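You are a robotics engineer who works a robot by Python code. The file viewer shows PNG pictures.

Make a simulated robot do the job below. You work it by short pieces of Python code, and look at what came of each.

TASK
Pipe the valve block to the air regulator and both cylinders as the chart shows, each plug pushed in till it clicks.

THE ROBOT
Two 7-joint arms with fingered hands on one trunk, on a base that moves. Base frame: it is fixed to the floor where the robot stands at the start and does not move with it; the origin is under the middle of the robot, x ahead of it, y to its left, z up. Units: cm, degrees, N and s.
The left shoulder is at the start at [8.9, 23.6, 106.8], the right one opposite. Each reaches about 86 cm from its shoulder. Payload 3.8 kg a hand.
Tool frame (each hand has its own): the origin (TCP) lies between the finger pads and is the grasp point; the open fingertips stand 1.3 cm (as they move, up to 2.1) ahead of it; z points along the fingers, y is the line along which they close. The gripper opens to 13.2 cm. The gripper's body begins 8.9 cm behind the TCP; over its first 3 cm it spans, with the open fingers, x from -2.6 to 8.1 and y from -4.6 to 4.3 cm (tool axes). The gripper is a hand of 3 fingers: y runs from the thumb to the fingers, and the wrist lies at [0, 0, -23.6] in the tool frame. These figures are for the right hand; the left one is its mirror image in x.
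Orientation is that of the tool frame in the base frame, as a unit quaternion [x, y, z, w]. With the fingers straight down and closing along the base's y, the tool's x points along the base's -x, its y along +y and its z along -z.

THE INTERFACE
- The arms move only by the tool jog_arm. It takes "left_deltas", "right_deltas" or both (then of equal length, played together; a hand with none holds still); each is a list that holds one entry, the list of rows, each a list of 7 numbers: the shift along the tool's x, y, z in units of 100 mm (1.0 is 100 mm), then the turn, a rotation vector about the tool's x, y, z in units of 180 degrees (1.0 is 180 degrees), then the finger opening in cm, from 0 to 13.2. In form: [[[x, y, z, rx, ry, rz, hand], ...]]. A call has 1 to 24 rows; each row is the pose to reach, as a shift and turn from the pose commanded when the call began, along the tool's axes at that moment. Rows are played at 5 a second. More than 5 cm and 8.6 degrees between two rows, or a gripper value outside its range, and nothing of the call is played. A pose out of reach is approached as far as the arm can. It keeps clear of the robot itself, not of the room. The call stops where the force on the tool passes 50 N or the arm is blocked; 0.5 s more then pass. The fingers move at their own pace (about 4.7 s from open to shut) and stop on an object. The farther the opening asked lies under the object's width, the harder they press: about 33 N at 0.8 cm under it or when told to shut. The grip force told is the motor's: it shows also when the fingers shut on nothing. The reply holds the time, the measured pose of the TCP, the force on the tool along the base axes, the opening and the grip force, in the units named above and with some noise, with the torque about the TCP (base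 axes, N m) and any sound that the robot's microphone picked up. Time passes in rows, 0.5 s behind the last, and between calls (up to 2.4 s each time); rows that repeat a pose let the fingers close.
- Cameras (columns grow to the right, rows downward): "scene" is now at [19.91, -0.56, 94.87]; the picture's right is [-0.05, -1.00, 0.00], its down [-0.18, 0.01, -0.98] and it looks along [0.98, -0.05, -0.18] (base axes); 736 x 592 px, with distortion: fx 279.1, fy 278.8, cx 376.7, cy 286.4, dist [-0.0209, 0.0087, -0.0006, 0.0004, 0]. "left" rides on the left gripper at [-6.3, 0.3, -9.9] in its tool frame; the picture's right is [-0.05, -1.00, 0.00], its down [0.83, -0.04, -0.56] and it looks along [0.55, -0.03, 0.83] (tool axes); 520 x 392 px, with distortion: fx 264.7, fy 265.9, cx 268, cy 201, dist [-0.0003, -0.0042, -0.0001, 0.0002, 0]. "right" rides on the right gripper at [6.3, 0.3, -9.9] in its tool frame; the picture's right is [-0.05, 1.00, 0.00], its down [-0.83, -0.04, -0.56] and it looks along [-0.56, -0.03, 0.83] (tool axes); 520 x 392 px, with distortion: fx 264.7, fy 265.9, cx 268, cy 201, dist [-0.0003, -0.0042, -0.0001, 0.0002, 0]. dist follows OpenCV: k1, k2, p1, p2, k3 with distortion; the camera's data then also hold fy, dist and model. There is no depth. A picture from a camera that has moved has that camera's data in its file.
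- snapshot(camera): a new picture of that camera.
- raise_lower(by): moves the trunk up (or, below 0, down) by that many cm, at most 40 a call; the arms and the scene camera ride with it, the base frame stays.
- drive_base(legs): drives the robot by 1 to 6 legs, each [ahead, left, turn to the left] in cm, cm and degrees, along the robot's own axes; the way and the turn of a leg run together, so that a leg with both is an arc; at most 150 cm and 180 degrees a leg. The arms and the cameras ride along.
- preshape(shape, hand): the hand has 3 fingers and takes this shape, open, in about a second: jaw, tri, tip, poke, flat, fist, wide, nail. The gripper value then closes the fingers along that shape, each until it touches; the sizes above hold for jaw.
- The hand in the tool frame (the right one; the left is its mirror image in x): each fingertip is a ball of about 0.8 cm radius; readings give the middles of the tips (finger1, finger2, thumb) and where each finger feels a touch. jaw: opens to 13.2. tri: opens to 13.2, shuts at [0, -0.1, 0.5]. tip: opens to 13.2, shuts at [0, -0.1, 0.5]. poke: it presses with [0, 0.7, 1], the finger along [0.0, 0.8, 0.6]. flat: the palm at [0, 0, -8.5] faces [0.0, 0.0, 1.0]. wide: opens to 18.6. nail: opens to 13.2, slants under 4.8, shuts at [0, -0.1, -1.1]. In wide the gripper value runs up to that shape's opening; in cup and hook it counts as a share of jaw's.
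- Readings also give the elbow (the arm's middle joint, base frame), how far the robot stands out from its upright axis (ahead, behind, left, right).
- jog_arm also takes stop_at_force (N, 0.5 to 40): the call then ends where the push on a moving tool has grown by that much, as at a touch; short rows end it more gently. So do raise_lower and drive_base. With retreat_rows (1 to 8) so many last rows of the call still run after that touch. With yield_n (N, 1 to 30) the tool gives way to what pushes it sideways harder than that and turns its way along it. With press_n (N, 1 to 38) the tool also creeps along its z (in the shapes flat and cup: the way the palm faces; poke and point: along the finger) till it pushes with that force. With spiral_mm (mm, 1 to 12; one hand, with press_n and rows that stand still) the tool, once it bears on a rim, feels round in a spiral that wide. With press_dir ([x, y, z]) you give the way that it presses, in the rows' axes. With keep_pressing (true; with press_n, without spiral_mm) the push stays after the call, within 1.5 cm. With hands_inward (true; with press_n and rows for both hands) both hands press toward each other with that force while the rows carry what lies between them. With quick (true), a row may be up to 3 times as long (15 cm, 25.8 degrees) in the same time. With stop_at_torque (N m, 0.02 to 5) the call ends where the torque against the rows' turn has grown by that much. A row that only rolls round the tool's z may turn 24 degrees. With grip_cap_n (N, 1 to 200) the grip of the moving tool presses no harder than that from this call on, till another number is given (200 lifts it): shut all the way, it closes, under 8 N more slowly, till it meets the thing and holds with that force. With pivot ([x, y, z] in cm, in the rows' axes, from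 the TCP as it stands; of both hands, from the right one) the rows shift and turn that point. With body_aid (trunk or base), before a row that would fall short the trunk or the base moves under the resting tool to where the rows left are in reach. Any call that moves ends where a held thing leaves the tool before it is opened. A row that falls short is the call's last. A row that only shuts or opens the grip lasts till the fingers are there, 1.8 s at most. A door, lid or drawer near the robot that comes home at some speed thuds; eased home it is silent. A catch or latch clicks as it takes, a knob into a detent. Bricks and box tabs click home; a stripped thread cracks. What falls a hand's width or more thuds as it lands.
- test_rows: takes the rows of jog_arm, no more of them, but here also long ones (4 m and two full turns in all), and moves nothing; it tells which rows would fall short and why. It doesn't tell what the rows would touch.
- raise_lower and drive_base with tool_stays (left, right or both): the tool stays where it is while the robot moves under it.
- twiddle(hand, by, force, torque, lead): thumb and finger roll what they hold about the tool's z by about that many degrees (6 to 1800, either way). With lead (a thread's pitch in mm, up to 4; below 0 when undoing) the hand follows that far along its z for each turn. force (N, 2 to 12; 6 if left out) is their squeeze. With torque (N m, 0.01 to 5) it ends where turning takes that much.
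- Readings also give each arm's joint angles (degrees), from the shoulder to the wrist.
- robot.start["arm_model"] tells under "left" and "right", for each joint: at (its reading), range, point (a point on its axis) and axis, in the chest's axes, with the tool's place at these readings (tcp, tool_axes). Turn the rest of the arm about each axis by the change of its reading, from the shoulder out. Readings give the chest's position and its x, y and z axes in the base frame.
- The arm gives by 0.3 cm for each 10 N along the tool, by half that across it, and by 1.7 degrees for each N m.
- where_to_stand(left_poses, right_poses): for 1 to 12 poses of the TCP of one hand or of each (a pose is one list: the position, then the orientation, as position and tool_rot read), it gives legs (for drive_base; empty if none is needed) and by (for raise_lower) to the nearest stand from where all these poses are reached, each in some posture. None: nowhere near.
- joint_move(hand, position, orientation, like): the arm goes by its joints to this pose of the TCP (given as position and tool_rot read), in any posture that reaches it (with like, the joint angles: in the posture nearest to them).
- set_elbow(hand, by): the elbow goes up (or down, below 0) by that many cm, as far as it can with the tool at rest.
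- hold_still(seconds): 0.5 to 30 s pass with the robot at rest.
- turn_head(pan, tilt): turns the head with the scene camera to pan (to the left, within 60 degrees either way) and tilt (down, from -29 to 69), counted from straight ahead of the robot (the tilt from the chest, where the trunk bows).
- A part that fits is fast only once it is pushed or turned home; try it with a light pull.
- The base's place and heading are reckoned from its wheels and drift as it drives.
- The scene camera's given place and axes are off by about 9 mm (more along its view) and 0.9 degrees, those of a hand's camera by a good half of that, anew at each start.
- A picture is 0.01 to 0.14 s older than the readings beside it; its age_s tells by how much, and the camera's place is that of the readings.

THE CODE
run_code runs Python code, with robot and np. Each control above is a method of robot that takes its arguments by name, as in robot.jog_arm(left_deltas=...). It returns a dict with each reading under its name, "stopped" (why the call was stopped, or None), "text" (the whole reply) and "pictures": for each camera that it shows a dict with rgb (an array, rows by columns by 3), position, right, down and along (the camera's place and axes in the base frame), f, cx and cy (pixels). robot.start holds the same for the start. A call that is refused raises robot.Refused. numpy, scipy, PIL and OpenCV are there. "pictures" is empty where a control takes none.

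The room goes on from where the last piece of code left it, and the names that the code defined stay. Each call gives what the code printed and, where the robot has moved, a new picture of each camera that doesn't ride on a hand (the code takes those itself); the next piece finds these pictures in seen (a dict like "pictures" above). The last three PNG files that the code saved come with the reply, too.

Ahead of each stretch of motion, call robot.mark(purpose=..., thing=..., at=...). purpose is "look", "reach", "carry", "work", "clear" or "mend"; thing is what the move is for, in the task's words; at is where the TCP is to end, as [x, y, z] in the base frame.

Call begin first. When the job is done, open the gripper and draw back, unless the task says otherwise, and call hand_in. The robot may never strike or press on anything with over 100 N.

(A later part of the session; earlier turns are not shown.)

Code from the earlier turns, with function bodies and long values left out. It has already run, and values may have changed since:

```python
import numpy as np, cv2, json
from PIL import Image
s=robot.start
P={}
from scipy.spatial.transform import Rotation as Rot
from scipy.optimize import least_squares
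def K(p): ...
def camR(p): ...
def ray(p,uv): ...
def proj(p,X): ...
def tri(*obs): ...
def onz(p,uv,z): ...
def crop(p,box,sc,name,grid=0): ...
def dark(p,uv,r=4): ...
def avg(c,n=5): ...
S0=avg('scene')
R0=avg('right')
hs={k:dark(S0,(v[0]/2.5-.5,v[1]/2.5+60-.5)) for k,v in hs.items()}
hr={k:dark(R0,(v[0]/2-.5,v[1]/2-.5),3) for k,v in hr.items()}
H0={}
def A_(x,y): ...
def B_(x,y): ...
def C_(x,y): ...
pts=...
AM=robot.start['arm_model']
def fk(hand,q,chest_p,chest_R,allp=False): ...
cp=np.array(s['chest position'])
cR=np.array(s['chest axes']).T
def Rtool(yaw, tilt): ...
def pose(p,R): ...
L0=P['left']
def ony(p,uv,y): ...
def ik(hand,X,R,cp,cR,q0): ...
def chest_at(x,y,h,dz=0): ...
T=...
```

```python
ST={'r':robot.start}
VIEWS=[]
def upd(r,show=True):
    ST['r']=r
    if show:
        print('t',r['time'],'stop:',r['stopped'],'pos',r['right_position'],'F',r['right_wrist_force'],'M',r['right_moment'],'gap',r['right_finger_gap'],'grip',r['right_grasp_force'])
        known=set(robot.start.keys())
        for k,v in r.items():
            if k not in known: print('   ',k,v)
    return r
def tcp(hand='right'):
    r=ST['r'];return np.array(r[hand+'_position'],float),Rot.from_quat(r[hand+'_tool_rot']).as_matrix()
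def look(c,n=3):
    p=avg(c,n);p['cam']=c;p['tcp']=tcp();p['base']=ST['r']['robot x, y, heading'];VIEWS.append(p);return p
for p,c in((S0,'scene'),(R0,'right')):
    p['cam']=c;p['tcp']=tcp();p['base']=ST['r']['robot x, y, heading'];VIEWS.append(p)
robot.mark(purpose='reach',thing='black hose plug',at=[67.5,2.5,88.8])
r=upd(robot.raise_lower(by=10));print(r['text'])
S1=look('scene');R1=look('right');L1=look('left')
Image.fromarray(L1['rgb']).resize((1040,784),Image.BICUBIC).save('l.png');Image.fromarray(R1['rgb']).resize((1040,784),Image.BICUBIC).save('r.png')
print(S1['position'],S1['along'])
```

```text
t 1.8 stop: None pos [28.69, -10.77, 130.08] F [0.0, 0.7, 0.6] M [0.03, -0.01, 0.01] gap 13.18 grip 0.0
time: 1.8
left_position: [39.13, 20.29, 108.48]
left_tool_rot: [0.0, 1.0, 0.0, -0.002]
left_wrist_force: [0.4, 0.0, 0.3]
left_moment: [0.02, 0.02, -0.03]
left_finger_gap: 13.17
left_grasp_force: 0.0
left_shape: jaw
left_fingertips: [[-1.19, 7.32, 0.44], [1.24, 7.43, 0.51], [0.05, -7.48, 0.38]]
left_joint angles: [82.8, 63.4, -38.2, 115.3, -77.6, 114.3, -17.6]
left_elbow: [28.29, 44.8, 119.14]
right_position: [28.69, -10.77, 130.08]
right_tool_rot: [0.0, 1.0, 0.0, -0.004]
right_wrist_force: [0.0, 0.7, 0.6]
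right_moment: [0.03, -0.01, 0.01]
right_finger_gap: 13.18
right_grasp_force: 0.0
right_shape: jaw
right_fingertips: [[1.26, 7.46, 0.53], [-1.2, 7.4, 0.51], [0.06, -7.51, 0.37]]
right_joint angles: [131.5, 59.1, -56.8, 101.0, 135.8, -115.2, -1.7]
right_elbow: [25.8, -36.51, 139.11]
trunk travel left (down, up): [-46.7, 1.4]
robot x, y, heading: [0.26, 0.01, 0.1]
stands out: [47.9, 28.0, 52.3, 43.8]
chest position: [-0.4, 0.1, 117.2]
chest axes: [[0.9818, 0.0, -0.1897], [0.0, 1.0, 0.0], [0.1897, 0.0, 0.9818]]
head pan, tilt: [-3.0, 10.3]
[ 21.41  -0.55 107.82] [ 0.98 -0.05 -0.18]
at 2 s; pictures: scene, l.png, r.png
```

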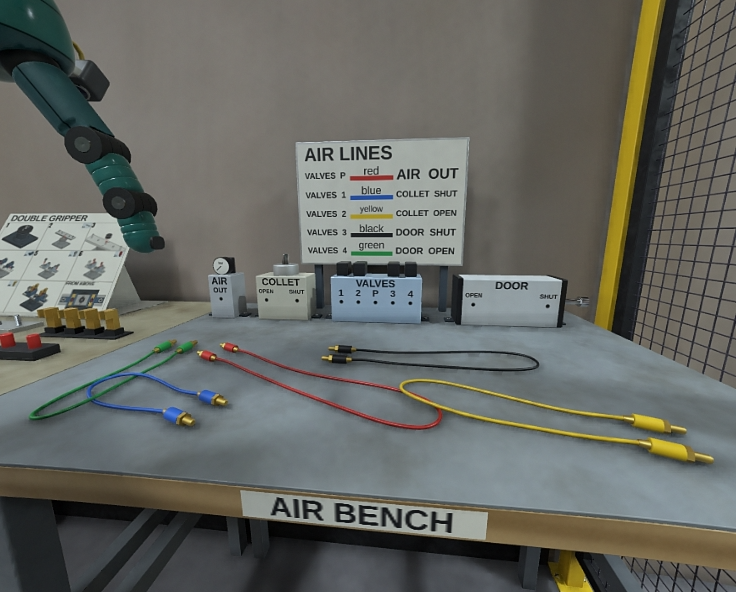

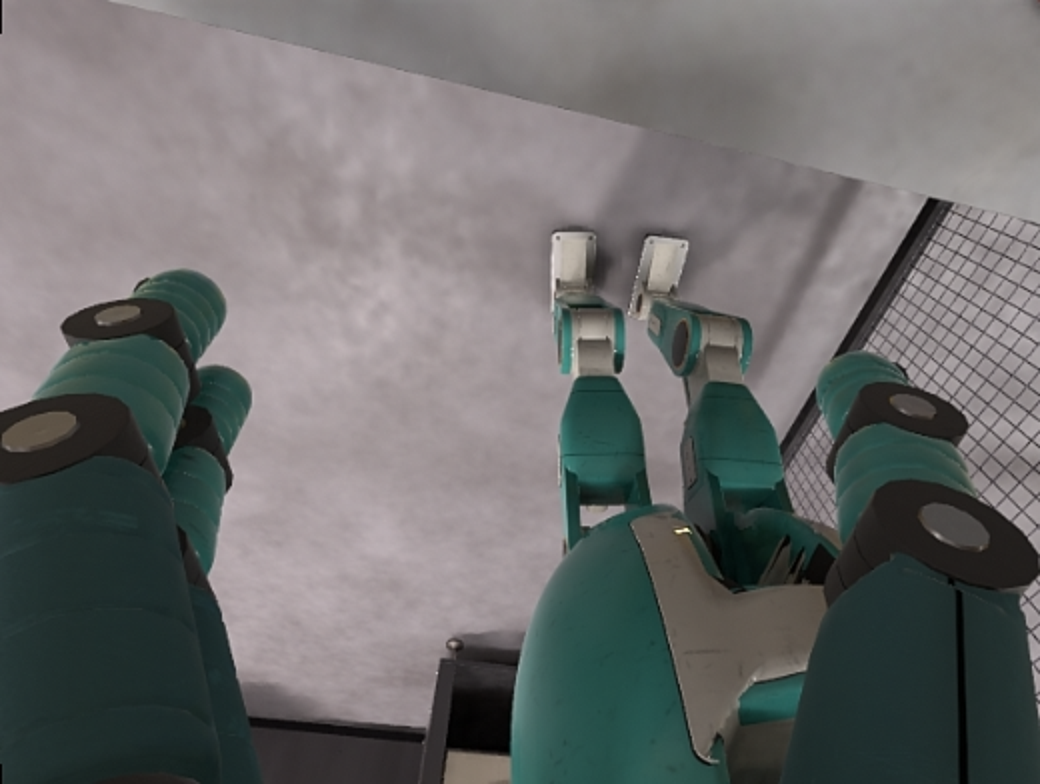

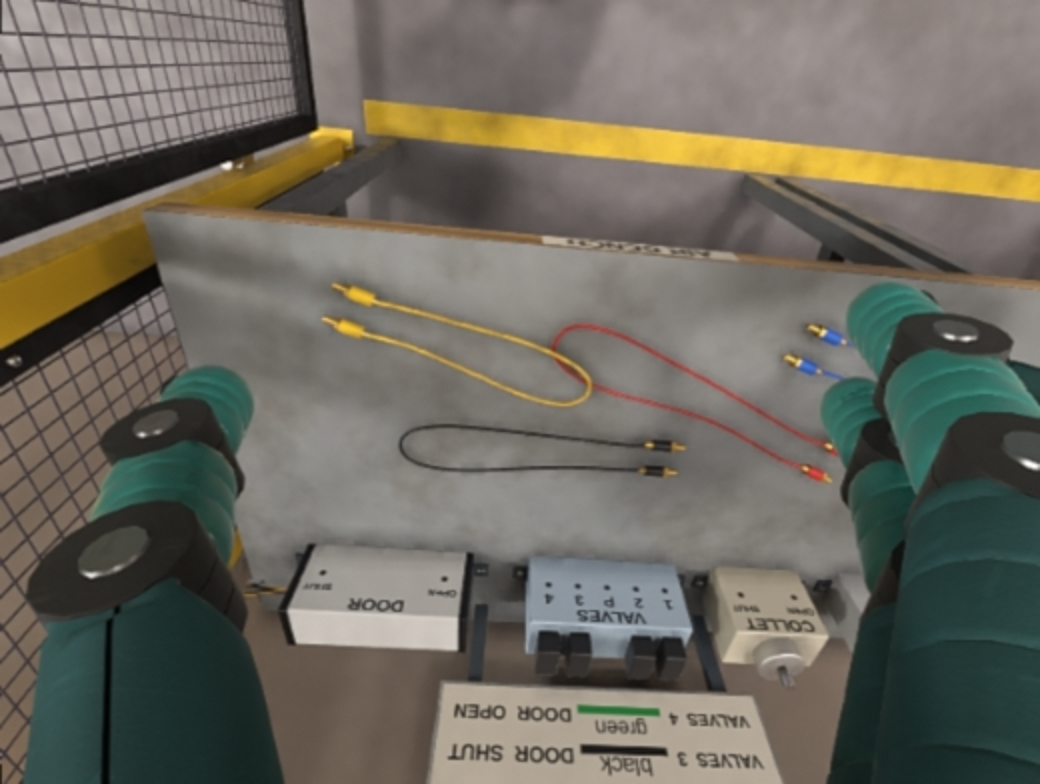

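```python
cp0,cR0=cp.copy(),cR.copy()
cp=np.array(r['chest position']);cR=np.array(r['chest axes']).T
for n,uv,ys in [('lknee',(596,310),(8,10)),('rknee',(722,318),(-8,-10)),('belly',(670,506),(5,8,10)),('belly2',(770,510),(0,-3,-6)),('belly3',(790,588),(0,)),('slot',(800,660),(0,))]:
    print(n,[ony(L1,(uv[0]/2,uv[1]/2),y) for y in ys])
TH=-7.1
def uv2(u,v,z=0):
    a=np.radians(TH);return np.array([u*np.cos(a)-v*np.sin(a),u*np.sin(a)+v*np.cos(a),z])
def touv(X):
    a=np.radians(TH);return np.array([X[0]*np.cos(a)+X[1]*np.sin(a),-X[0]*np.sin(a)+X[1]*np.cos(a),X[2]])
for u,v,h in [(21,5,-7),(21,15,-7),(21,33,-7),(21,42,-7),(21,50,-7),(21,30,10)]:
    X=uv2(u,v);print(u,v,h,X)
    c1,c2=chest_at(X[0],X[1],h)
    out=[]
    for k,(X,yw) in T.items():
        q,e=ik('right',np.array(X),Rtool(yw,8),c1,c2,np.array([100,50,-60,80,100,-90,0.]))
        out.append(f'{k}:{q[1]:.0f}/{q[3]:.0f}/{e:.1f}')
    print('   ',' '.join(out))
for k in H0:
    a=dark(S1,proj(S1,H0[k])[0]);b=dark(R1,proj(R1,H0[k])[0],3)
    print(k,a-proj(S1,H0[k])[0],b-proj(R1,H0[k])[0],*tri((S0,hs[k]),(R0,hr[k]),(S1,a),(R1,b)),tri((S0,hs[k]),(S1,a))[0])
```

```text
lknee [array([ 6.73,  8.  , 30.88]), array([12.88, 10.  , 44.8 ])]
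rknee [array([13.91, -8.  , 47.71]), array([ 11.7 , -10.  ,  42.77])]
belly [array([ 7.33,  5.  , 79.56]), array([14.67,  8.  , 87.02]), array([19.56, 10.  , 92.  ])]
belly2 [array([15.15, -0.  , 87.52]), array([10.73, -3.  , 83.02]), array([ 6.32, -6.  , 78.53])]
belly3 [array([13.02,  0.  , 93.37])]
slot [array([10.33,  0.  , 97.36])]
21 5 -7 [21.46  2.37  0.  ]
    k1:29/95/0.0 k2:27/86/0.0 3:24/53/0.0 dshut:62/64/0.0 dopen:49/70/0.0 1:-5/11/0.9 cshut:-12/11/5.8 copen:-17/11/9.7 air:-22/11/16.5 y1:65/144/1.0 y2:88/141/0.0 b1:-8/74/0.0 g1:-23/28/8.3 r1:-15/37/0.0
21 15 -7 [22.69 12.29  0.  ]
    k1:46/108/0.0 k2:43/98/0.0 3:39/66/0.0 dshut:64/48/0.0 dopen:59/69/0.0 1:20/49/0.0 cshut:-5/11/1.3 copen:-11/11/4.6 air:-18/11/10.7 y1:108/143/0.0 y2:105/135/0.0 b1:8/100/0.0 g1:-23/21/1.4 r1:8/74/0.0
21 33 -7 [24.92 30.15  0.  ]
    k1:73/115/0.0 k2:69/106/0.0 3:58/69/0.0 dshut:60/11/4.6 dopen:64/45/0.0 1:47/69/0.0 cshut:32/61/0.0 copen:20/48/0.0 air:-7/11/1.8 y1:121/117/0.0 y2:116/109/0.0 b1:38/132/0.0 g1:17/83/0.0 r1:39/106/0.0
21 42 -7 [26.03 39.08  0.  ]
    k1:85/112/0.0 k2:78/102/0.0 3:63/61/0.0 dshut:65/11/9.1 dopen:56/11/1.2 1:56/70/0.0 cshut:44/68/0.0 copen:35/63/0.0 air:14/41/0.0 y1:119/99/0.0 y2:113/90/0.0 b1:56/142/0.0 g1:32/99/0.0 r1:54/115/0.0
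21 50 -7 [27.02 47.02  0.  ]
    k1:92/105/0.0 k2:84/95/0.0 3:64/48/0.0 dshut:69/11/13.6 dopen:61/11/4.8 1:62/66/0.0 cshut:53/70/0.0 copen:45/69/0.0 air:29/58/0.0 y1:113/78/0.0 y2:106/67/0.0 b1:60/144/0.4 g1:45/109/0.0 r1:67/119/0.0
21 30 10 [24.55 27.17  0.  ]
    k1:95/130/0.0 k2:92/121/0.0 3:85/91/0.0 dshut:78/12/0.1 dopen:96/74/0.0 1:71/91/0.0 cshut:56/83/0.0 copen:44/73/0.0 air:21/45/0.0 y1:145/127/0.0 y2:139/120/0.0 b1:46/140/0.0 g1:32/95/0.0 r1:54/119/0.0
copen [-0.5 -0.1] [-0.63  0.64] [88.01 22.48 92.67] [0.13, 0.11, 0.13, 0.18] [87.79 22.53 92.73]
cshut [-0.61  0.02] [-0.78  0.61] [87.09 14.96 92.64] [0.17, 0.14, 0.15, 0.21] [86.66 15.01 92.73]
1 [-0.82  0.15] [-0.91  0.4 ] [85.72  4.31 92.6 ] [0.2, 0.16, 0.2, 0.23] [85.13  4.45 92.73]
2 [-0.89  0.27] [-1.02  0.25] [85.21  0.31 92.58] [0.22, 0.16, 0.22, 0.26] [84.49  0.49 92.72]
P [-0.93  0.29] [-1.1   0.19] [84.69 -3.71 92.57] [0.24, 0.18, 0.23, 0.27] [83.93 -3.45 92.72]
3 [-1.    0.35] [-1.12  0.17] [84.22 -7.73 92.55] [0.26, 0.19, 0.24, 0.28] [83.37 -7.41 92.72]
4 [-1.08  0.49] [-1.13  0.08] [ 83.73 -11.76  92.53] [0.27, 0.2, 0.26, 0.28] [ 82.73 -11.34  92.72]
dopen [-1.34  0.74] [-1.23 -0.26] [ 81.91 -25.96  92.48] [0.32, 0.24, 0.3, 0.32] [ 80.69 -25.16  92.71]
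dshut [-1.59  1.  ] [-1.17 -0.51] [ 79.84 -42.35  92.44] [0.34, 0.26, 0.32, 0.31] [ 78.45 -41.03  92.69]
at 2 s; pictures: none, as the robot has not moved
```

```python
def drive_to(u,v,h=None,**kw):
    h=TH if h is None else h
    x,y,h0=ST['r']['robot x, y, heading'];X=uv2(u,v);d=X[:2]-np.array([x,y]);dh=h-h0
    a=np.radians(h0+dh/2);k=np.sinc(dh/360)
    leg=[float((d[0]*np.cos(a)+d[1]*np.sin(a))/k),float((-d[0]*np.sin(a)+d[1]*np.cos(a))/k),float(dh)]
    r=upd(robot.drive_base(legs=[leg],**kw));print('leg',np.round(leg,1),'base',r['robot x, y, heading']);return r
robot.mark(purpose='reach',thing='black hose plug',at=[67.5,2.5,88.8])
r=drive_to(19.5,9)
S2=look('scene');R2=look('right');L2=look('left')
Image.fromarray(L2['rgb']).resize((1040,784),Image.BICUBIC).save('l.png');Image.fromarray(R2['rgb']).resize((1040,784),Image.BICUBIC).save('r.png')
print(r['text'])
```

```text
t 3.9 stop: None pos [47.29, -7.66, 130.13] F [0.8, 0.0, 0.5] M [0.0, 0.0, -0.03] gap 13.18 grip 0.1
leg [19.8  7.7 -7.2] base [20.35, 6.47, -7.5]
time: 3.9
left_position: [61.82, 21.65, 108.6]
left_tool_rot: [0.065, 0.998, 0.0, -0.001]
left_wrist_force: [0.9, -0.7, 0.6]
left_moment: [0.0, 0.03, -0.02]
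left_finger_gap: 13.17
left_grasp_force: 0.0
left_shape: jaw
left_fingertips: [[-1.19, 7.32, 0.44], [1.24, 7.43, 0.51], [0.05, -7.48, 0.38]]
left_joint angles: [82.9, 63.5, -38.1, 115.5, -77.5, 114.3, -17.5]
left_elbow: [54.14, 47.68, 119.32]
right_position: [47.29, -7.66, 130.13]
right_tool_rot: [0.065, 0.998, 0.0, 0.0]
right_wrist_force: [0.8, 0.0, 0.5]
right_moment: [0.0, 0.0, -0.03]
right_finger_gap: 13.18
right_grasp_force: 0.1
right_shape: jaw
right_fingertips: [[1.26, 7.46, 0.53], [-1.2, 7.4, 0.51], [0.06, -7.51, 0.37]]
right_joint angles: [131.7, 59.1, -56.7, 101.1, 135.8, -115.2, -1.6]
right_elbow: [41.19, -33.25, 139.17]
trunk travel left (down, up): [-46.8, 1.4]
robot x, y, heading: [20.35, 6.47, -7.5]
stands out: [47.8, 28.0, 52.4, 43.7]
chest position: [20.15, 6.68, 117.28]
chest axes: [[0.9737, -0.1268, -0.1892], [0.129, 0.9916, -0.0004], [0.1877, -0.0241, 0.9819]]
head pan, tilt: [-3.0, 10.3]
at 4 s; pictures: scene, l.png, r.png
```

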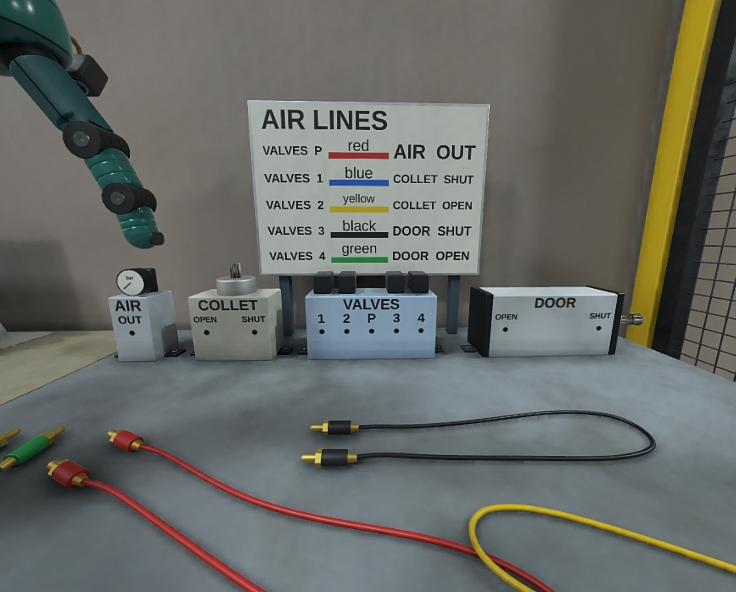

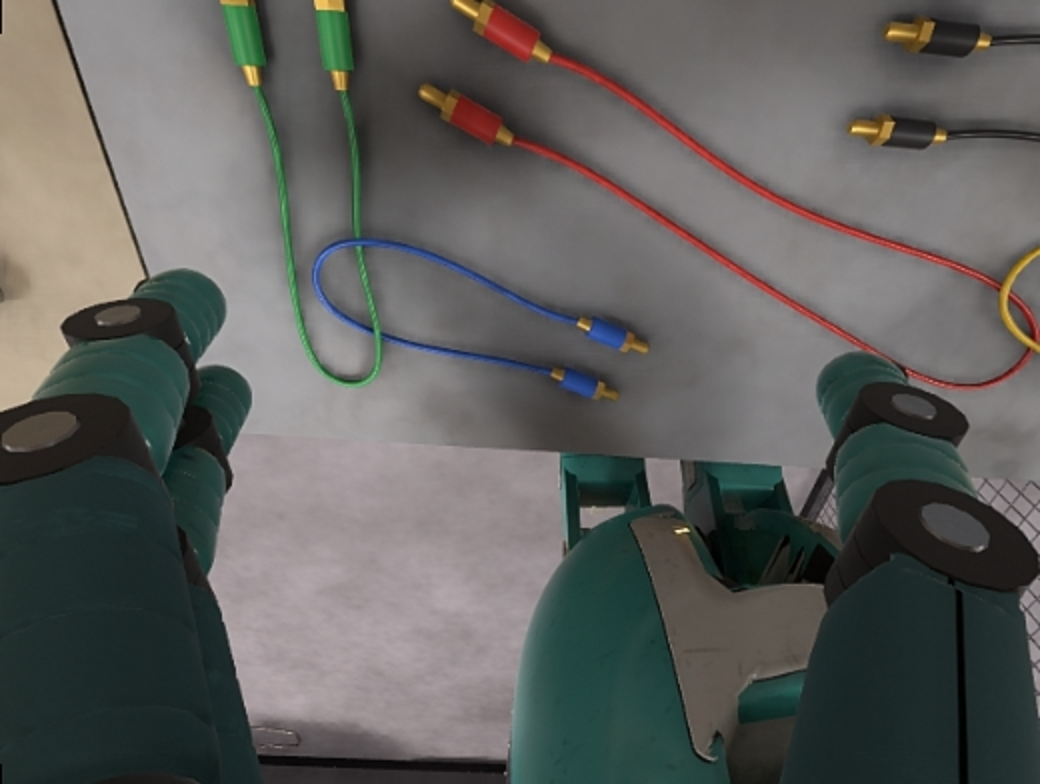

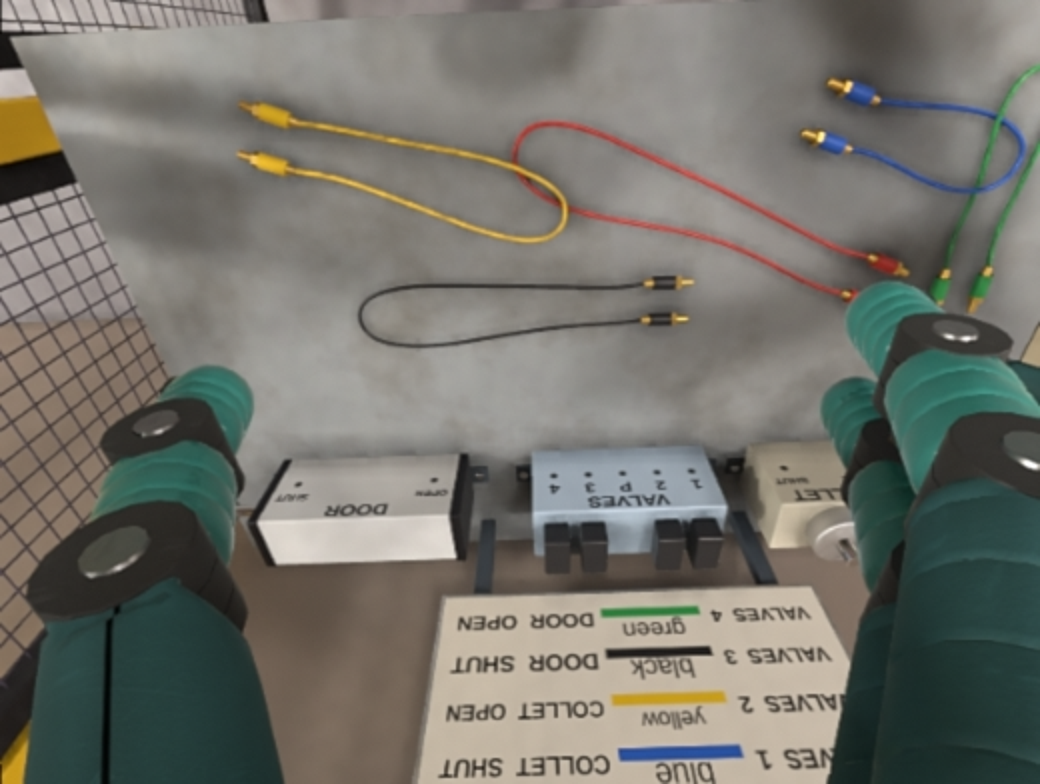

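```python
def sheet(items,name):
    ims=[]
    for p,box,sc in items:
        crop(p,box,sc,'/tmp/_t.jpg',10 if sc>=6 else 20) if False else None
        x0,y0,x1,y1=box=[int(b) for b in box]
        a=np.array(Image.fromarray(p['rgb']).crop(box).resize((int((x1-x0)*sc),int((y1-y0)*sc)),Image.BICUBIC));g=10 if sc>=5 else 20
        for x in range((x0//g+1)*g,x1,g):
            X=int((x-x0+.5)*sc);cv2.line(a,(X,0),(X,8),(255,0,255),1);cv2.putText(a,str(x),(X+2,20),0,.4,(255,0,255),1)
        for y in range((y0//g+1)*g,y1,g):
            Y=int((y-y0+.5)*sc);cv2.line(a,(0,Y),(8,Y),(255,0,255),1);cv2.putText(a,str(y),(10,Y+4),0,.4,(255,0,255),1)
        ims.append(a)
    hcat(ims,name)
def hcat(ims,name):
    h=max(a.shape[0] for a in ims)
    Image.fromarray(np.hstack([np.pad(a,((0,h-a.shape[0]),(0,4),(0,0))) for a in ims])).save(name)
sheet([(L2,(140,105,230,200),7),(R2,(245,55,310,130),8),(S2,(455,490,565,592),6)],'a.png')
sheet([(L2,(415,0,520,85),9),(S2,(295,410,370,475),11)],'b.png')
sheet([(L2,(195,0,295,85),10)],'c.png')
```

```text
at 4 s; pictures: a.png, b.png, c.png
```

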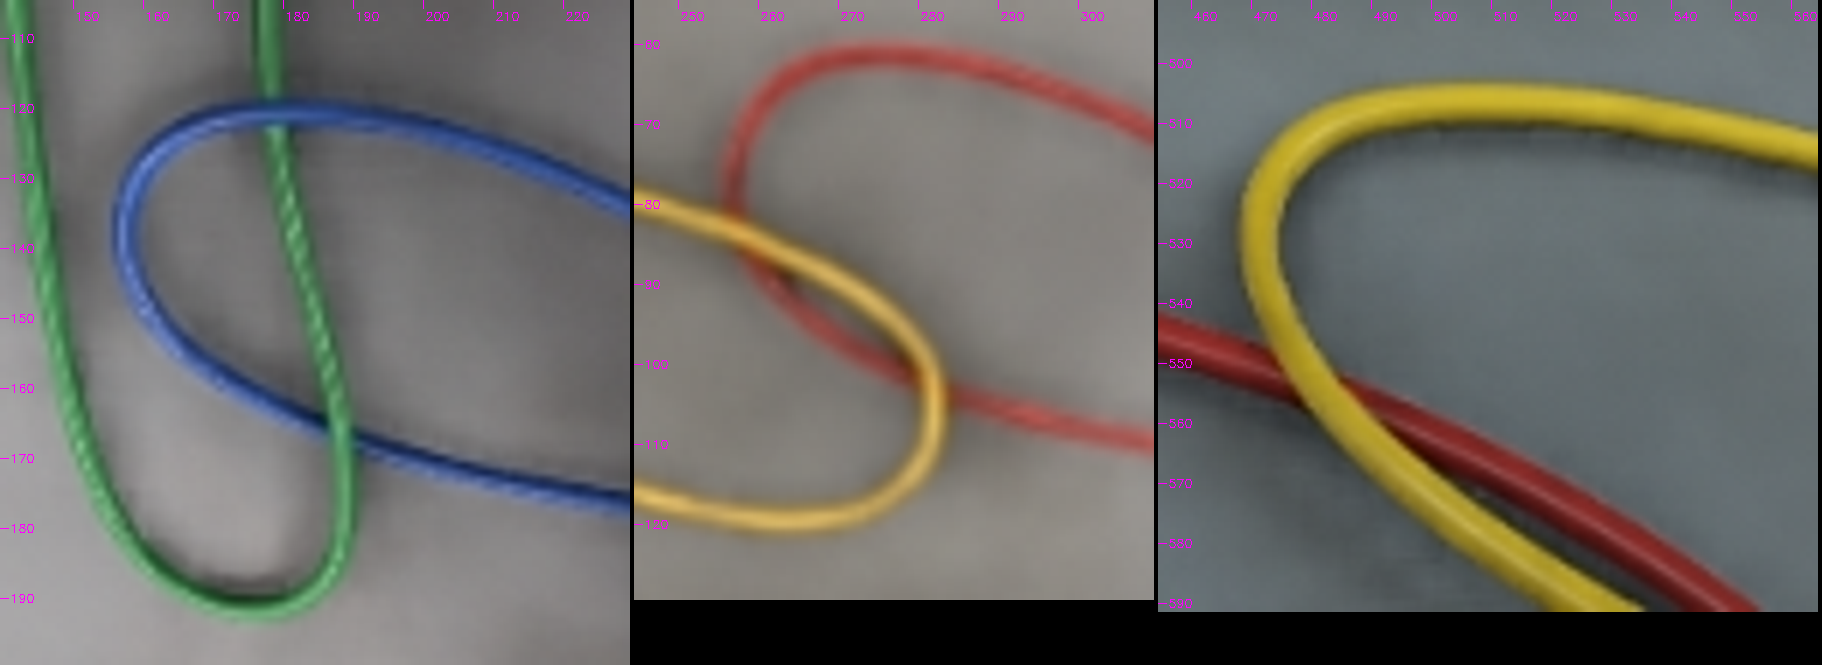

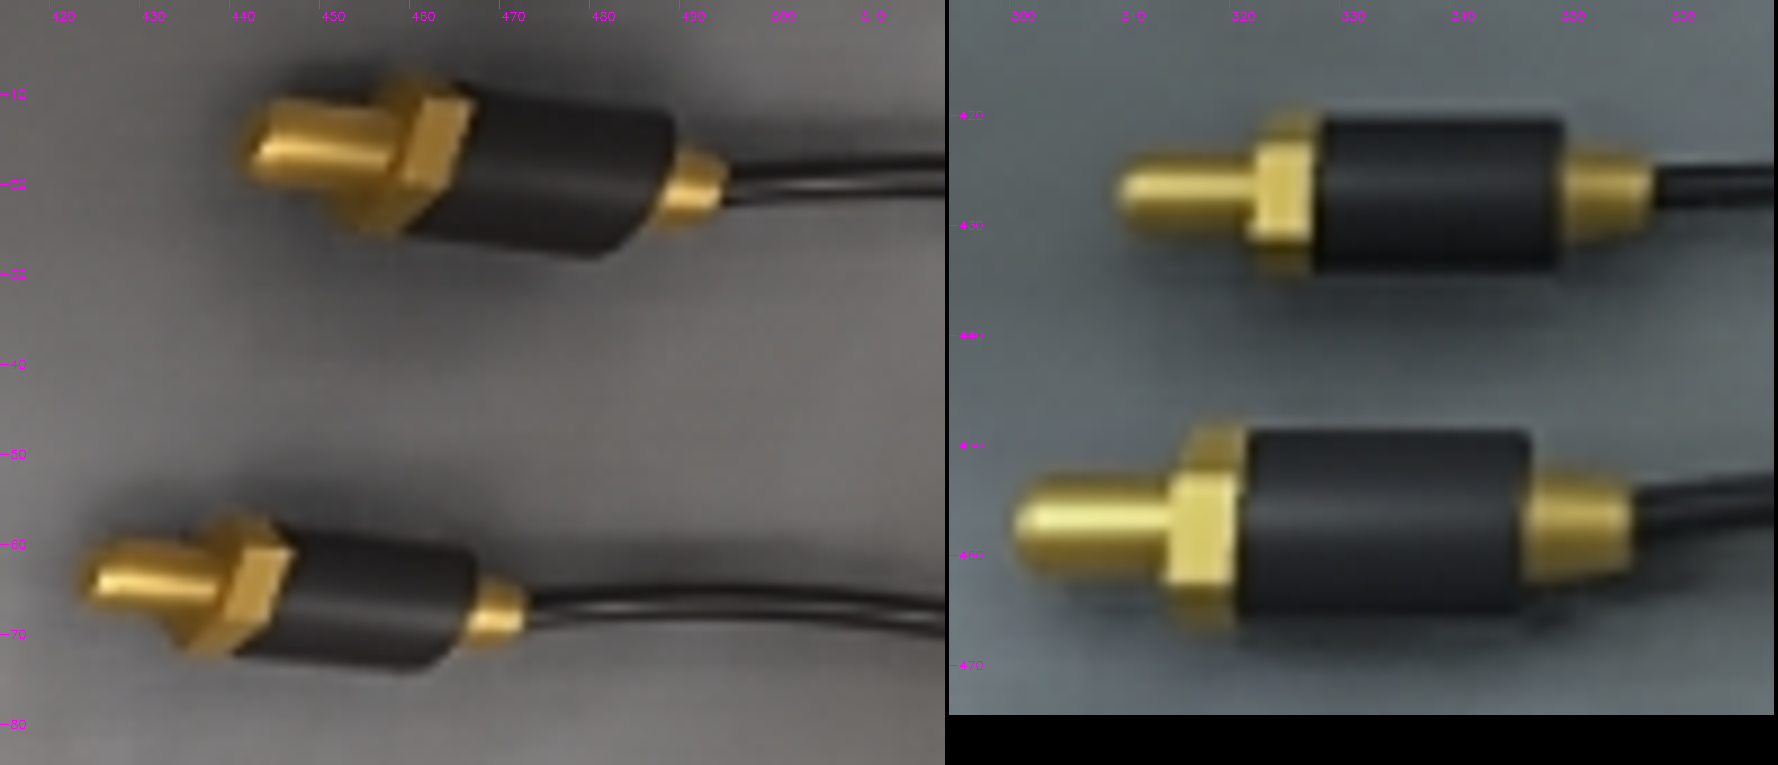

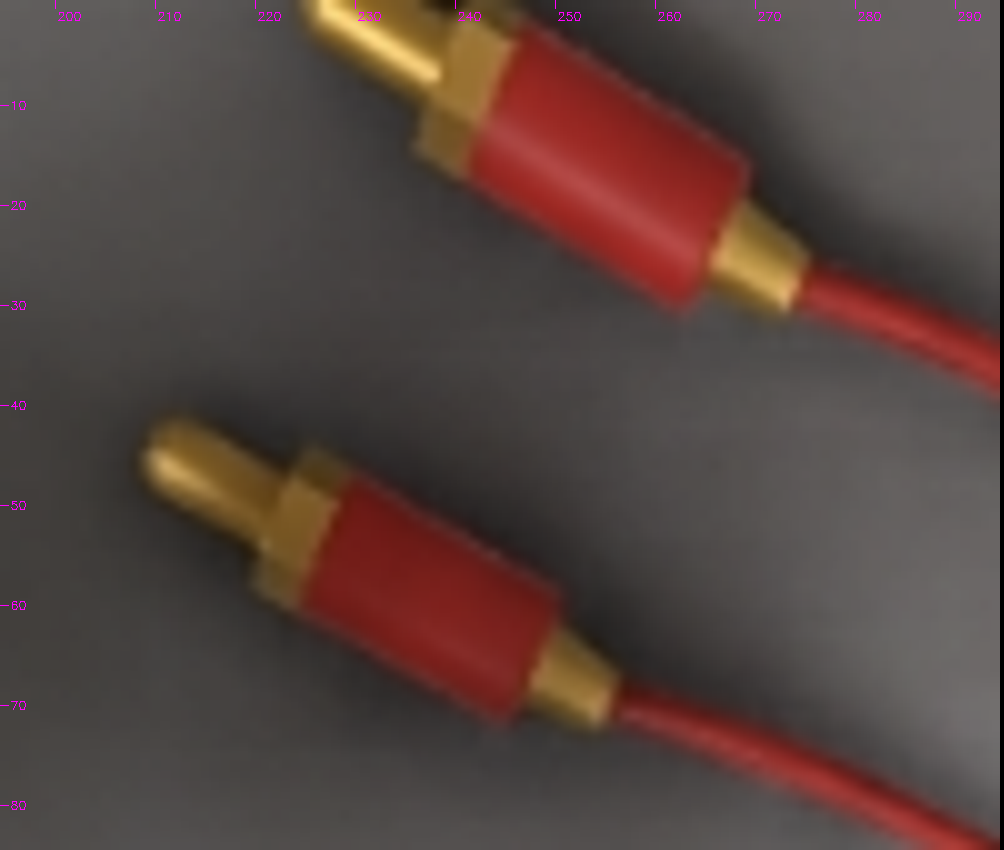

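```python
def Lb(x,y):return (x/9+415-.5,y/9-.5)
def Sb(x,y):return ((x-949)/11+295-.5,y/11+410-.5)
for n,l,s_,r_ in [('k2tip',Lb(240,143),Sb(1113,195),(689/2,318/2)),('k2tail',Lb(725,185),Sb(1655,188),(641/2,319.5/2)),('k1tip',Lb(78,574),Sb(1010,528),(693/2,282/2)),('k1tail',Lb(523,610),Sb(1635,520),(644/2,283/2))]:
    print(n,*tri((L2,l),(S2,s_),(R2,r_)),tri((S2,s_),(R2,r_))[0],tri((S2,s_),(L2,l))[0])
H2={}
for k,(a,b) in {'cshut':((255,332),(784,468)),'1':((321,331),(691,471)),'2':((346,331),(657,472)),'P':((371,331),(622,473)),'3':((396,331),(588,474)),'4':((421,330),(554,475)),'dopen':((505,329),(434,480)),'dshut':((599,328),(298,484))}.items():
    a=dark(S2,a,5);b=dark(R2,np.array(b)/2,3);H2[k]=tri((S2,a),(R2,b))[0];print(k,*tri((S2,a),(R2,b)),touv(H2[k]))
from scipy.interpolate import PchipInterpolator,CubicSpline
def bez(ps,t):
    ps=[np.array(p,float) for p in ps]
    while len(ps)>1: ps=[(1-t)*a+t*b for a,b in zip(ps[:-1],ps[1:])]
    return ps[0]
def ease(n,a=.25):
    t=np.arange(1,n+1)/n;vm=1/(1-a)
    return np.where(t<a,vm*t*t/(2*a),np.where(t>1-a,1-vm*(1-t)**2/(2*a),vm*(t-a/2)))
def plan(X,R=None,g=None,via=(),hand='right',n=None,step=4.0,rstep=7.5,rv=None,rspan=(0,1)):
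    p0,R0_=tcp(hand);R=R0_ if R is None else R
    ps=[p0,*via,X];tt=np.linspace(0,1,200);c=np.array([bez(ps,t) for t in tt]);L=np.r_[0,np.cumsum(np.linalg.norm(np.diff(c,axis=0),axis=1))]+tt*1e-9
    w=Rot.from_matrix(R0_.T@R).as_rotvec() if rv is None else rv
    n=max(n or 1,int(np.ceil(max(L[-1]/step,np.degrees(np.linalg.norm(w))/rstep/(rspan[1]-rspan[0]))/.75)))
    rows=[]
    for e in ease(n):
        p=bez(ps,np.interp(e*L[-1],L,tt));f=np.clip((e-rspan[0])/(rspan[1]-rspan[0]),0,1)
        rows.append([*map(float,R0_.T@(p-p0)/10),*map(float,w*f/np.pi),float(G[hand] if g is None else g)])
    return rows
G={'right':13.2,'left':13.2}
def go(X,R=None,g=None,via=(),n=None,step=4.0,rstep=7.5,rspan=(0,1),hold=0,**kw):
    rows=plan(X,R,g,via,'right',n,step,rstep,None,rspan);rows+= [rows[-1]]*hold
    assert len(rows)<=24,len(rows)
    r=robot.jog_arm(right_deltas=[rows],**kw)
    if g is not None:G['right']=g
    return upd(r)
rows=plan([67.5,2.2,95.5],Rtool(83,5),2.6,via=[[66,2,110]],n=20)
print(len(rows),robot.test_rows(right_deltas=[rows])['text'])
```

```text
k2tip [67.42  5.25 88.69] [0.02, 0.22, 0.22] [67.47  5.26 88.65] [67.38  5.4  88.84]
k2tail [66.68  0.25 88.73] [0.09, 0.29, 0.22] [66.85  0.29 88.48] [66.65  0.43 88.88]
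k1tip [63.53  5.85 88.63] [0.09, 0.25, 0.3] [63.55  5.81 88.64] [63.5   6.05 88.81]
k1tail [62.76  0.89 88.67] [0.04, 0.28, 0.26] [62.87  0.91 88.5 ] [62.75  1.09 88.85]
cshut [86.42 14.63 92.79] [0.17, 0.17] [83.94 25.2  92.79]
1 [85.07  4.08 92.68] [0.23, 0.23] [83.91 14.57 92.68]
2 [84.59  0.1  92.63] [0.25, 0.25] [83.93 10.55 92.63]
P [84.1  -3.89 92.58] [0.28, 0.28] [83.94  6.53 92.58]
3 [83.61 -7.91 92.54] [0.29, 0.29] [83.95  2.48 92.54]
4 [ 83.15 -11.95  92.48] [0.31, 0.31] [83.99 -1.58 92.48]
dopen [ 81.44 -26.25  92.3 ] [0.33, 0.33] [ 84.06 -15.98  92.3 ]
dshut [ 79.3  -42.76  92.16] [0.34, 0.34] [ 83.98 -32.63  92.16]
20 every row is in reach
right fingertips at the last pose, as now bent (base frame): [[60.0, 1.9, 94.9], [60.3, 4.2, 95.1], [74.9, 1.2, 95.1]]
at 4 s; pictures: scene
```

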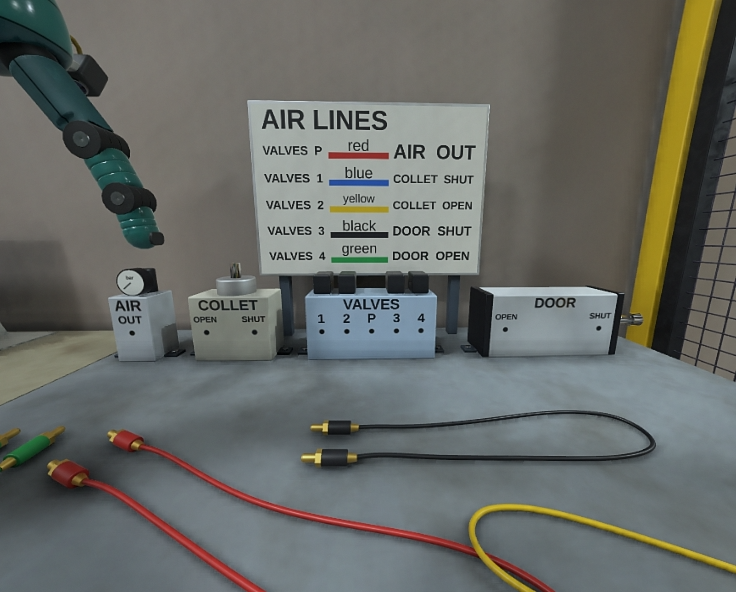

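```python
TILT=6
robot.mark(purpose='reach',thing='black hose plug',at=[67.0,1.8,89.4])
r=go([67.0,1.8,94.5],Rtool(82.5,TILT),2.7,via=[[66,1.8,110]],n=20)
print(r['right_fingertips'],r['right_joint angles'],r['chest position'])
S3=look('scene');R3=look('right');L3=look('left')
Image.fromarray(R3['rgb']).resize((1040,784),Image.BICUBIC).save('r.png')
sheet([(S3,(270,230,430,480),4),(L3,(330,0,520,120),5)],'a.png')
```

```text
t 8.3 stop: None pos [66.98, 1.71, 94.29] F [0.2, 0.1, 0.6] M [0.02, -0.03, 0.03] gap 2.67 grip 0.0
    right joints allow a turn about the tool's z of [280.0, -60.0]
[[1.22, 2.05, 0.54], [-1.21, 2.03, 0.59], [-0.03, -2.26, 0.37]] [95.0, 34.4, -72.2, 89.0, 90.8, -84.1, -106.0] [20.12, 6.66, 117.28]
at 8 s; pictures: scene, r.png, a.png
```

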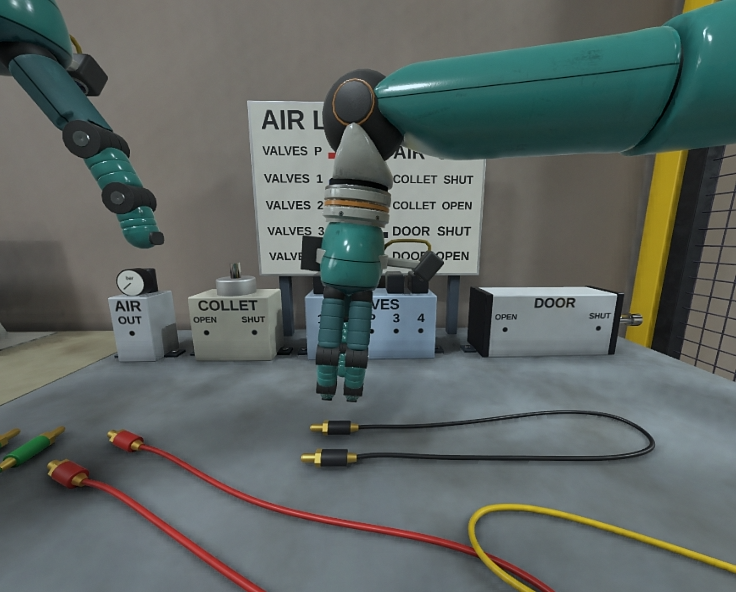

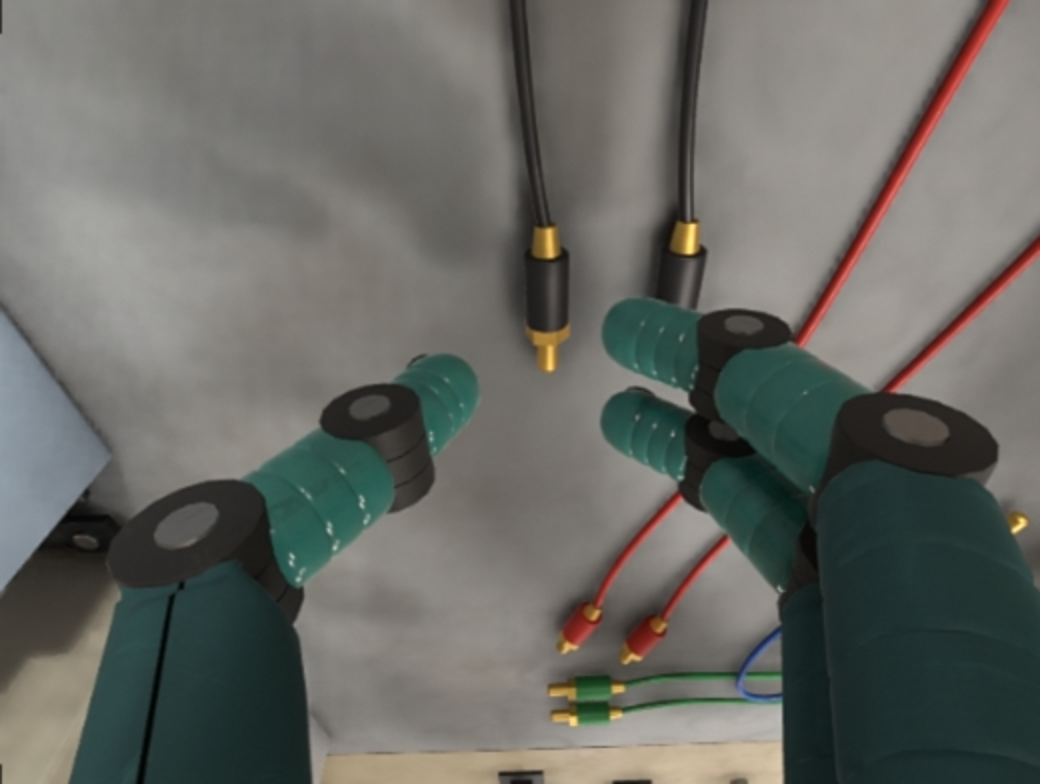

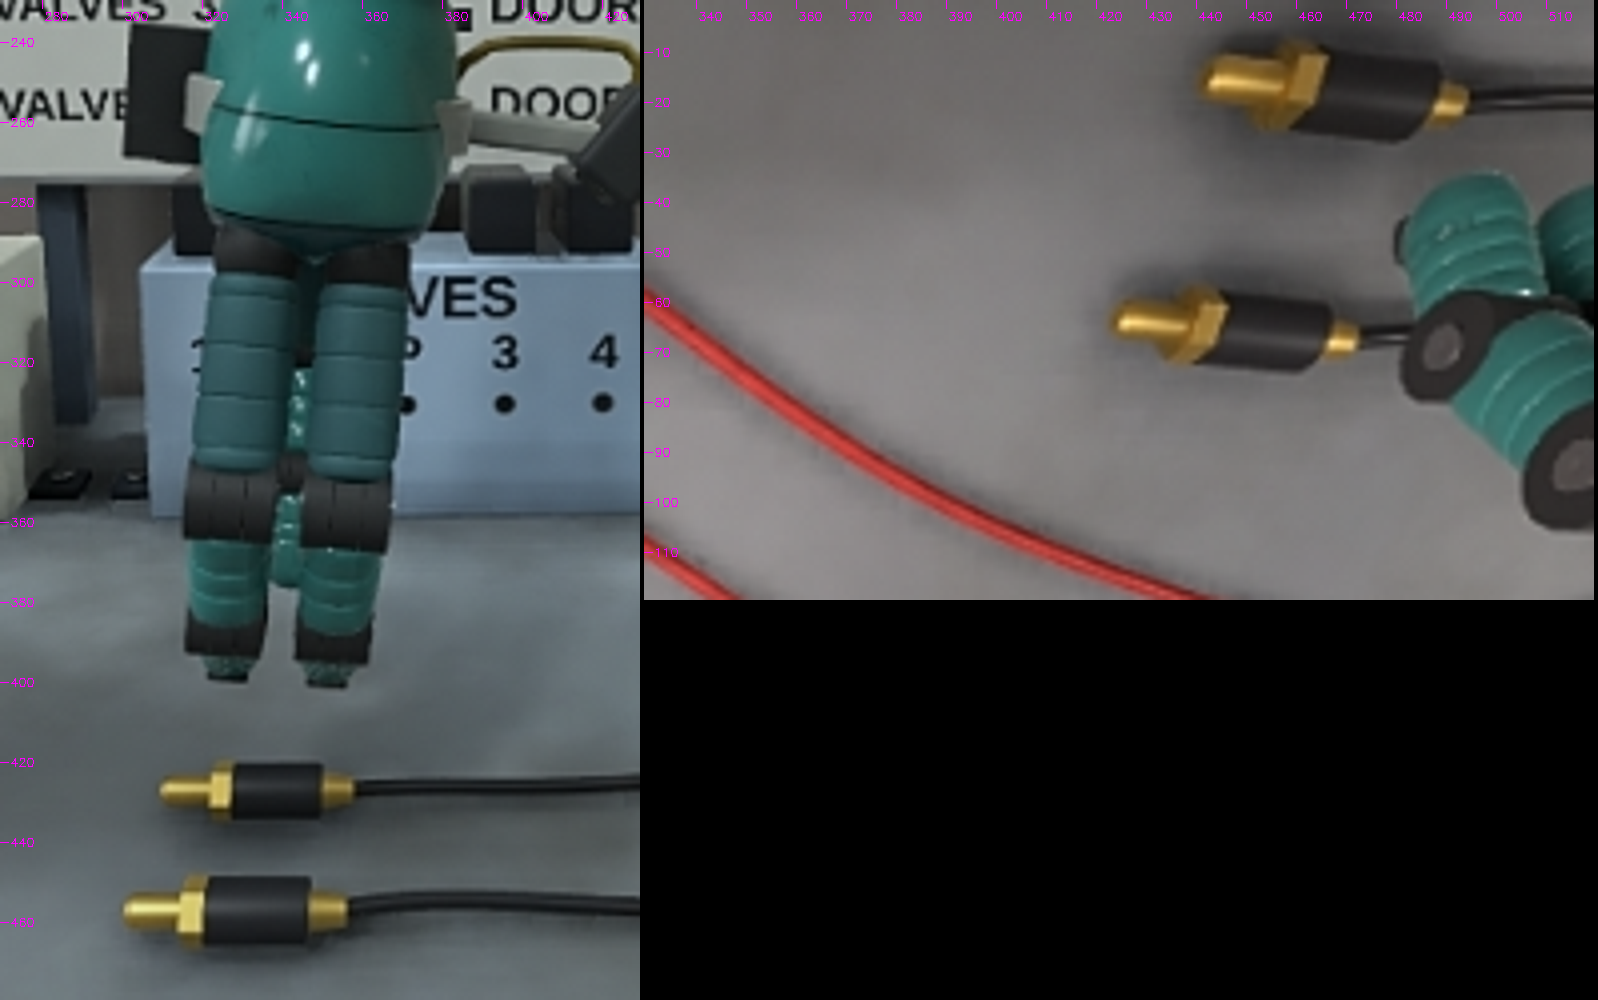

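```python
from scipy.ndimage import map_coordinates,gaussian_filter
DIM=dict(rp=.35,s1=1.32,s2=1.87,s3=4.2,s4=5.07,rs=.65,rt0=.42,rt1=.3)
def unit(v):v=np.array(v,float);return v/np.linalg.norm(v)
def adir(yaw,pitch):
    y,p=np.radians([yaw,pitch]);return np.array([np.cos(y)*np.cos(p),np.sin(y)*np.cos(p),np.sin(p)])
def prof(s,D):
    r=np.zeros_like(s)
    m=(s>0)&(s<D['rp']);r[m]=np.sqrt(D['rp']**2-(D['rp']-s[m])**2)
    r[(s>=D['rp'])&(s<D['s1'])]=D['rp'];r[(s>=D['s1'])&(s<D['s2']-.03)]=.76;r[(s>=D['s2']-.03)&(s<D['s3'])]=D['rs']
    m=(s>=D['s3'])&(s<D['s4']);r[m]=np.interp(s[m],[D['s3'],D['s4']],[D['rt0'],D['rt1']])
    r[(s>=D['s4'])&(s<D['s4']+2)]=.22
    return r
def plug_pts(tip,a,C,D):
    # contour points, their tangents, and labels
    v=C-tip;e1=v-a*(v@a);d=np.linalg.norm(e1);e1=e1/d;e2=np.cross(a,e1);Pn=[];Tn=[];Ln=[]
    def side(s0,s1,r0,r1,n,l):
        for sg in(1,-1):
            for t in np.linspace(.12,.88,n):
                r=r0+(r1-r0)*t;c=r/d;nn=e1*c+sg*e2*np.sqrt(1-c*c)
                Pn.append(tip-a*(s0+(s1-s0)*t)+r*nn);Tn.append(unit(-a*(s1-s0)+nn*(r1-r0)));Ln.append(l)
    def ring(s,r,angs,l):
        for t in np.radians(angs):
            Pn.append(tip-a*s+r*(e1*np.cos(t)+e2*np.sin(t)));Tn.append(-e1*np.sin(t)+e2*np.cos(t));Ln.append(l)
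    side(D['rp'],D['s1'],D['rp'],D['rp'],5,0);side(D['s2'],D['s3'],D['rs'],D['rs'],10,1);side(D['s3'],D['s4'],D['rt0'],D['rt1'],5,2)
    ring(D['s2'],D['rs'],np.linspace(-65,65,9),3)
    ring(D['s3'],D['rt0'],np.linspace(-55,55,6),4)
    ring(D['s3'],D['rs'],[110,120,130,-110,-120,-130],5)
    c=tip-a*D['rp'];w=unit(C-c);f1=unit(a-w*(a@w));f2=np.cross(w,f1)
    for t in np.radians(np.linspace(-70,70,9)):
        Pn.append(c+D['rp']*(f1*np.cos(t)+f2*np.sin(t)));Tn.append(-f1*np.sin(t)+f2*np.cos(t));Ln.append(6)
    return np.array(Pn),np.array(Tn),np.array(Ln)
def visible(Pn,tip,a,C,D):
    W=C-Pn;W/=np.linalg.norm(W,axis=1)[:,None];t=np.arange(.08,4,.04)
    Q=Pn[:,None]+W[:,None]*t[None,:,None]-tip;s=-(Q@a);rr=np.linalg.norm(Q+s[...,None]*a,axis=2)
    return ~(rr<prof(s,D)-.015).any(1)
def teal(p):
    h=cv2.cvtColor(p['rgb'],cv2.COLOR_RGB2HSV);m=(h[...,0]>76)&(h[...,0]<100)&(h[...,1]>70)
    return cv2.morphologyEx(m.astype(np.uint8),cv2.MORPH_OPEN,np.ones((2,2),np.uint8))
def edges(p,uv,nr,rng,thr=5):
    if 'g' not in p:p['g']=np.dstack([gaussian_filter(p['rgb'][...,i].astype(float),.5) for i in range(3)])
    t=np.arange(-rng-1.5,rng+1.51,.25);Q=uv[:,None]+nr[:,None]*t[None,:,None]
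    I=np.stack([map_coordinates(p['g'][...,i],[Q[...,1],Q[...,0]],order=1,mode='nearest') for i in range(3)],-1)
    g=np.linalg.norm(I[:,4:]-I[:,:-4],axis=2);tt=t[2:-2];k=np.argmax(g*np.exp(-.5*(tt/(rng*1.2))**2)*(abs(tt)<=rng),1)
    off=np.zeros(len(uv));gm=g[np.arange(len(uv)),k]
    for i in range(len(uv)):
        sl=slice(max(k[i]-4,0),k[i]+5);w=np.clip(g[i,sl]-.5*gm[i],0,None)+1e-9;off[i]=(w*tt[sl]).sum()/w.sum()
    h,w_=p['rgb'].shape[:2]
    return uv+nr*off[:,None],(gm>thr)&(uv[:,0]>2)&(uv[:,1]>2)&(uv[:,0]<w_-3)&(uv[:,1]<h-3)
def normals(p,Pn,Tn):
    uv=proj(p,Pn);t=proj(p,Pn+Tn*.01)-uv;n=np.c_[t[:,1],-t[:,0]];return uv,n/(np.linalg.norm(n,axis=1)[:,None]+1e-12)
def plug_obs(p,x,D,rng):
    tip,a=x[:3],adir(*x[3:5]);C=np.array(p['position']);Pn,Tn,Ln=plug_pts(tip,a,C,D)
    uv,nr=normals(p,Pn,Tn);E,ok=edges(p,uv,nr,rng);ok&=visible(Pn,tip,a,C,D)
    if 'tm' not in p:p['tm']=cv2.dilate(teal(p),np.ones((3,3),np.uint8))
    ok&=map_coordinates(p['tm'],[E[:,1],E[:,0]],order=0,mode='nearest')==0
    return E,nr,ok
def plug_res(p,x,D,ob):
    E,nr,ok=ob;Pn,_,_=plug_pts(x[:3],adir(*x[3:5]),np.array(p['position']),D)
    return ((proj(p,Pn)-E)*nr).sum(1)[ok]
def fit_plug(ps,x0,prior=None,rngs=(5,4,3,2,1.5,1.5),D=None):
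    D=D or DIM;x=np.array(x0,float)
    for rng in rngs:
        obs=[plug_obs(p,x,D,rng) for p in ps];xs=x.copy()
        def f(x):return np.r_[np.concatenate([plug_res(p,x,D,o)*p.get('w',1) for p,o in zip(ps,obs)]),(x-xs)*[.3,.3,.3,.03,.03],np.tile(prior(x),25)/5 if prior else []]
        o=least_squares(f,x,loss='soft_l1',f_scale=.4);x=o.x
    return x,[(int(ob[2].sum()),round(float(np.sqrt(np.mean(plug_res(p,x,D,ob)**2))),2)) for p,ob in zip(ps,obs)]
def show_plug(ps,x,name='fit.png',size=600,extra=()):
    ims=[]
    for p in ps:
        tip,a=x[:3],adir(*x[3:5]);C=np.array(p['position']);Pn,_,_=plug_pts(tip,a,C,DIM);uv=proj(p,Pn)[visible(Pn,tip,a,C,DIM)]
        ex=proj(p,extra) if len(extra) else np.zeros((0,2));al=np.vstack([uv,ex])
        c=(al.min(0)+al.max(0))/2;h=int((al.max(0)-al.min(0)).max()*.65)+6;x0,y0=int(c[0]-h),int(c[1]-h);sc=size/(2*h)
        im=np.array(Image.fromarray(p['rgb']).crop((x0,y0,x0+2*h,y0+2*h)).resize((size,size),Image.BICUBIC))
        for q in uv:cv2.circle(im,(int((q[0]-x0+.5)*sc),int((q[1]-y0+.5)*sc)),2,(255,0,255),-1)
        for q in ex:cv2.circle(im,(int((q[0]-x0+.5)*sc),int((q[1]-y0+.5)*sc)),2,(0,255,255),-1)
        ims.append(im)
    hcat(ims,name)
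def ball_pts(c,C,dirv,r=.8,angs=np.linspace(-70,70,11)):
    w=unit(C-c);f1=unit(dirv-w*(dirv@w));f2=np.cross(w,f1);t=np.radians(angs)[:,None];k=r/np.linalg.norm(C-c)
    return c+r*k*w+r*np.sqrt(1-k*k)*(f1*np.cos(t)+f2*np.sin(t)),-f1*np.sin(t)+f2*np.cos(t)
Ms=[(p['tcp'][1].T@(p['position']-p['tcp'][0]),p['tcp'][1].T@camR(p)) for p in VIEWS if p['cam']=='right']
print([m[0] for m in Ms]);MR=Rot.from_matrix([m[1] for m in Ms]).mean().as_matrix();MP=np.mean([m[0] for m in Ms],0);print(np.round(MR,3).tolist())
x0=np.array([67.45,5.26,88.65,82.5,0])
for p in (R3,S3,L3,R2):
    x,e=fit_plug([p],x0,prior=lambda x:[(x[2]-88.65)*50,x[4]*3],rngs=(7,5,4,3,2,1.5,1.5) if p is R3 else (2,2,1.5,1.5));print(p['cam'],x,e);p['x']=x
show_plug([R3],R3['x'],'a.png',800)
R3['tips']=np.array(ST['r']['right_fingertips']);R2['tips']=np.array(robot.start['right_fingertips'])
ims=[]
for p in (R3,R2):
    X,R=p['tcp'];im=np.array(Image.fromarray(p['rgb']).resize((1560,1176),Image.BICUBIC))
    for t in p['tips']:
        Q,_=ball_pts(X+R@t,p['position'],R[:,2],angs=np.arange(0,360,15))
        for q in proj(p,Q):cv2.circle(im,(int((q[0]+.5)*3),int((q[1]+.5)*3)),2,(255,0,255),-1)
    ims.append(im[380:760])
Image.fromarray(np.vstack(ims)).save('b.png')
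```

```text
[array([ 6.31,  0.42, -9.8 ]), array([ 6.25,  0.49, -9.76]), array([ 6.07,  0.32, -9.99]), array([  6.15,   0.27, -10.03])]
[[-0.053, -0.83, -0.555], [0.999, -0.044, -0.03], [-0.0, -0.556, 0.831]]
right [67.29  5.44 88.65 80.98  0.05] [(66, 0.75)]
scene [67.64  5.44 88.65 78.84  0.03] [(68, 0.97)]
left [67.47  4.85 88.65 79.49  0.02] [(45, 0.87)]
right [67.33  4.88 88.65 81.63 -0.01] [(68, 0.5)]
at 8 s; pictures: a.png, b.png
```

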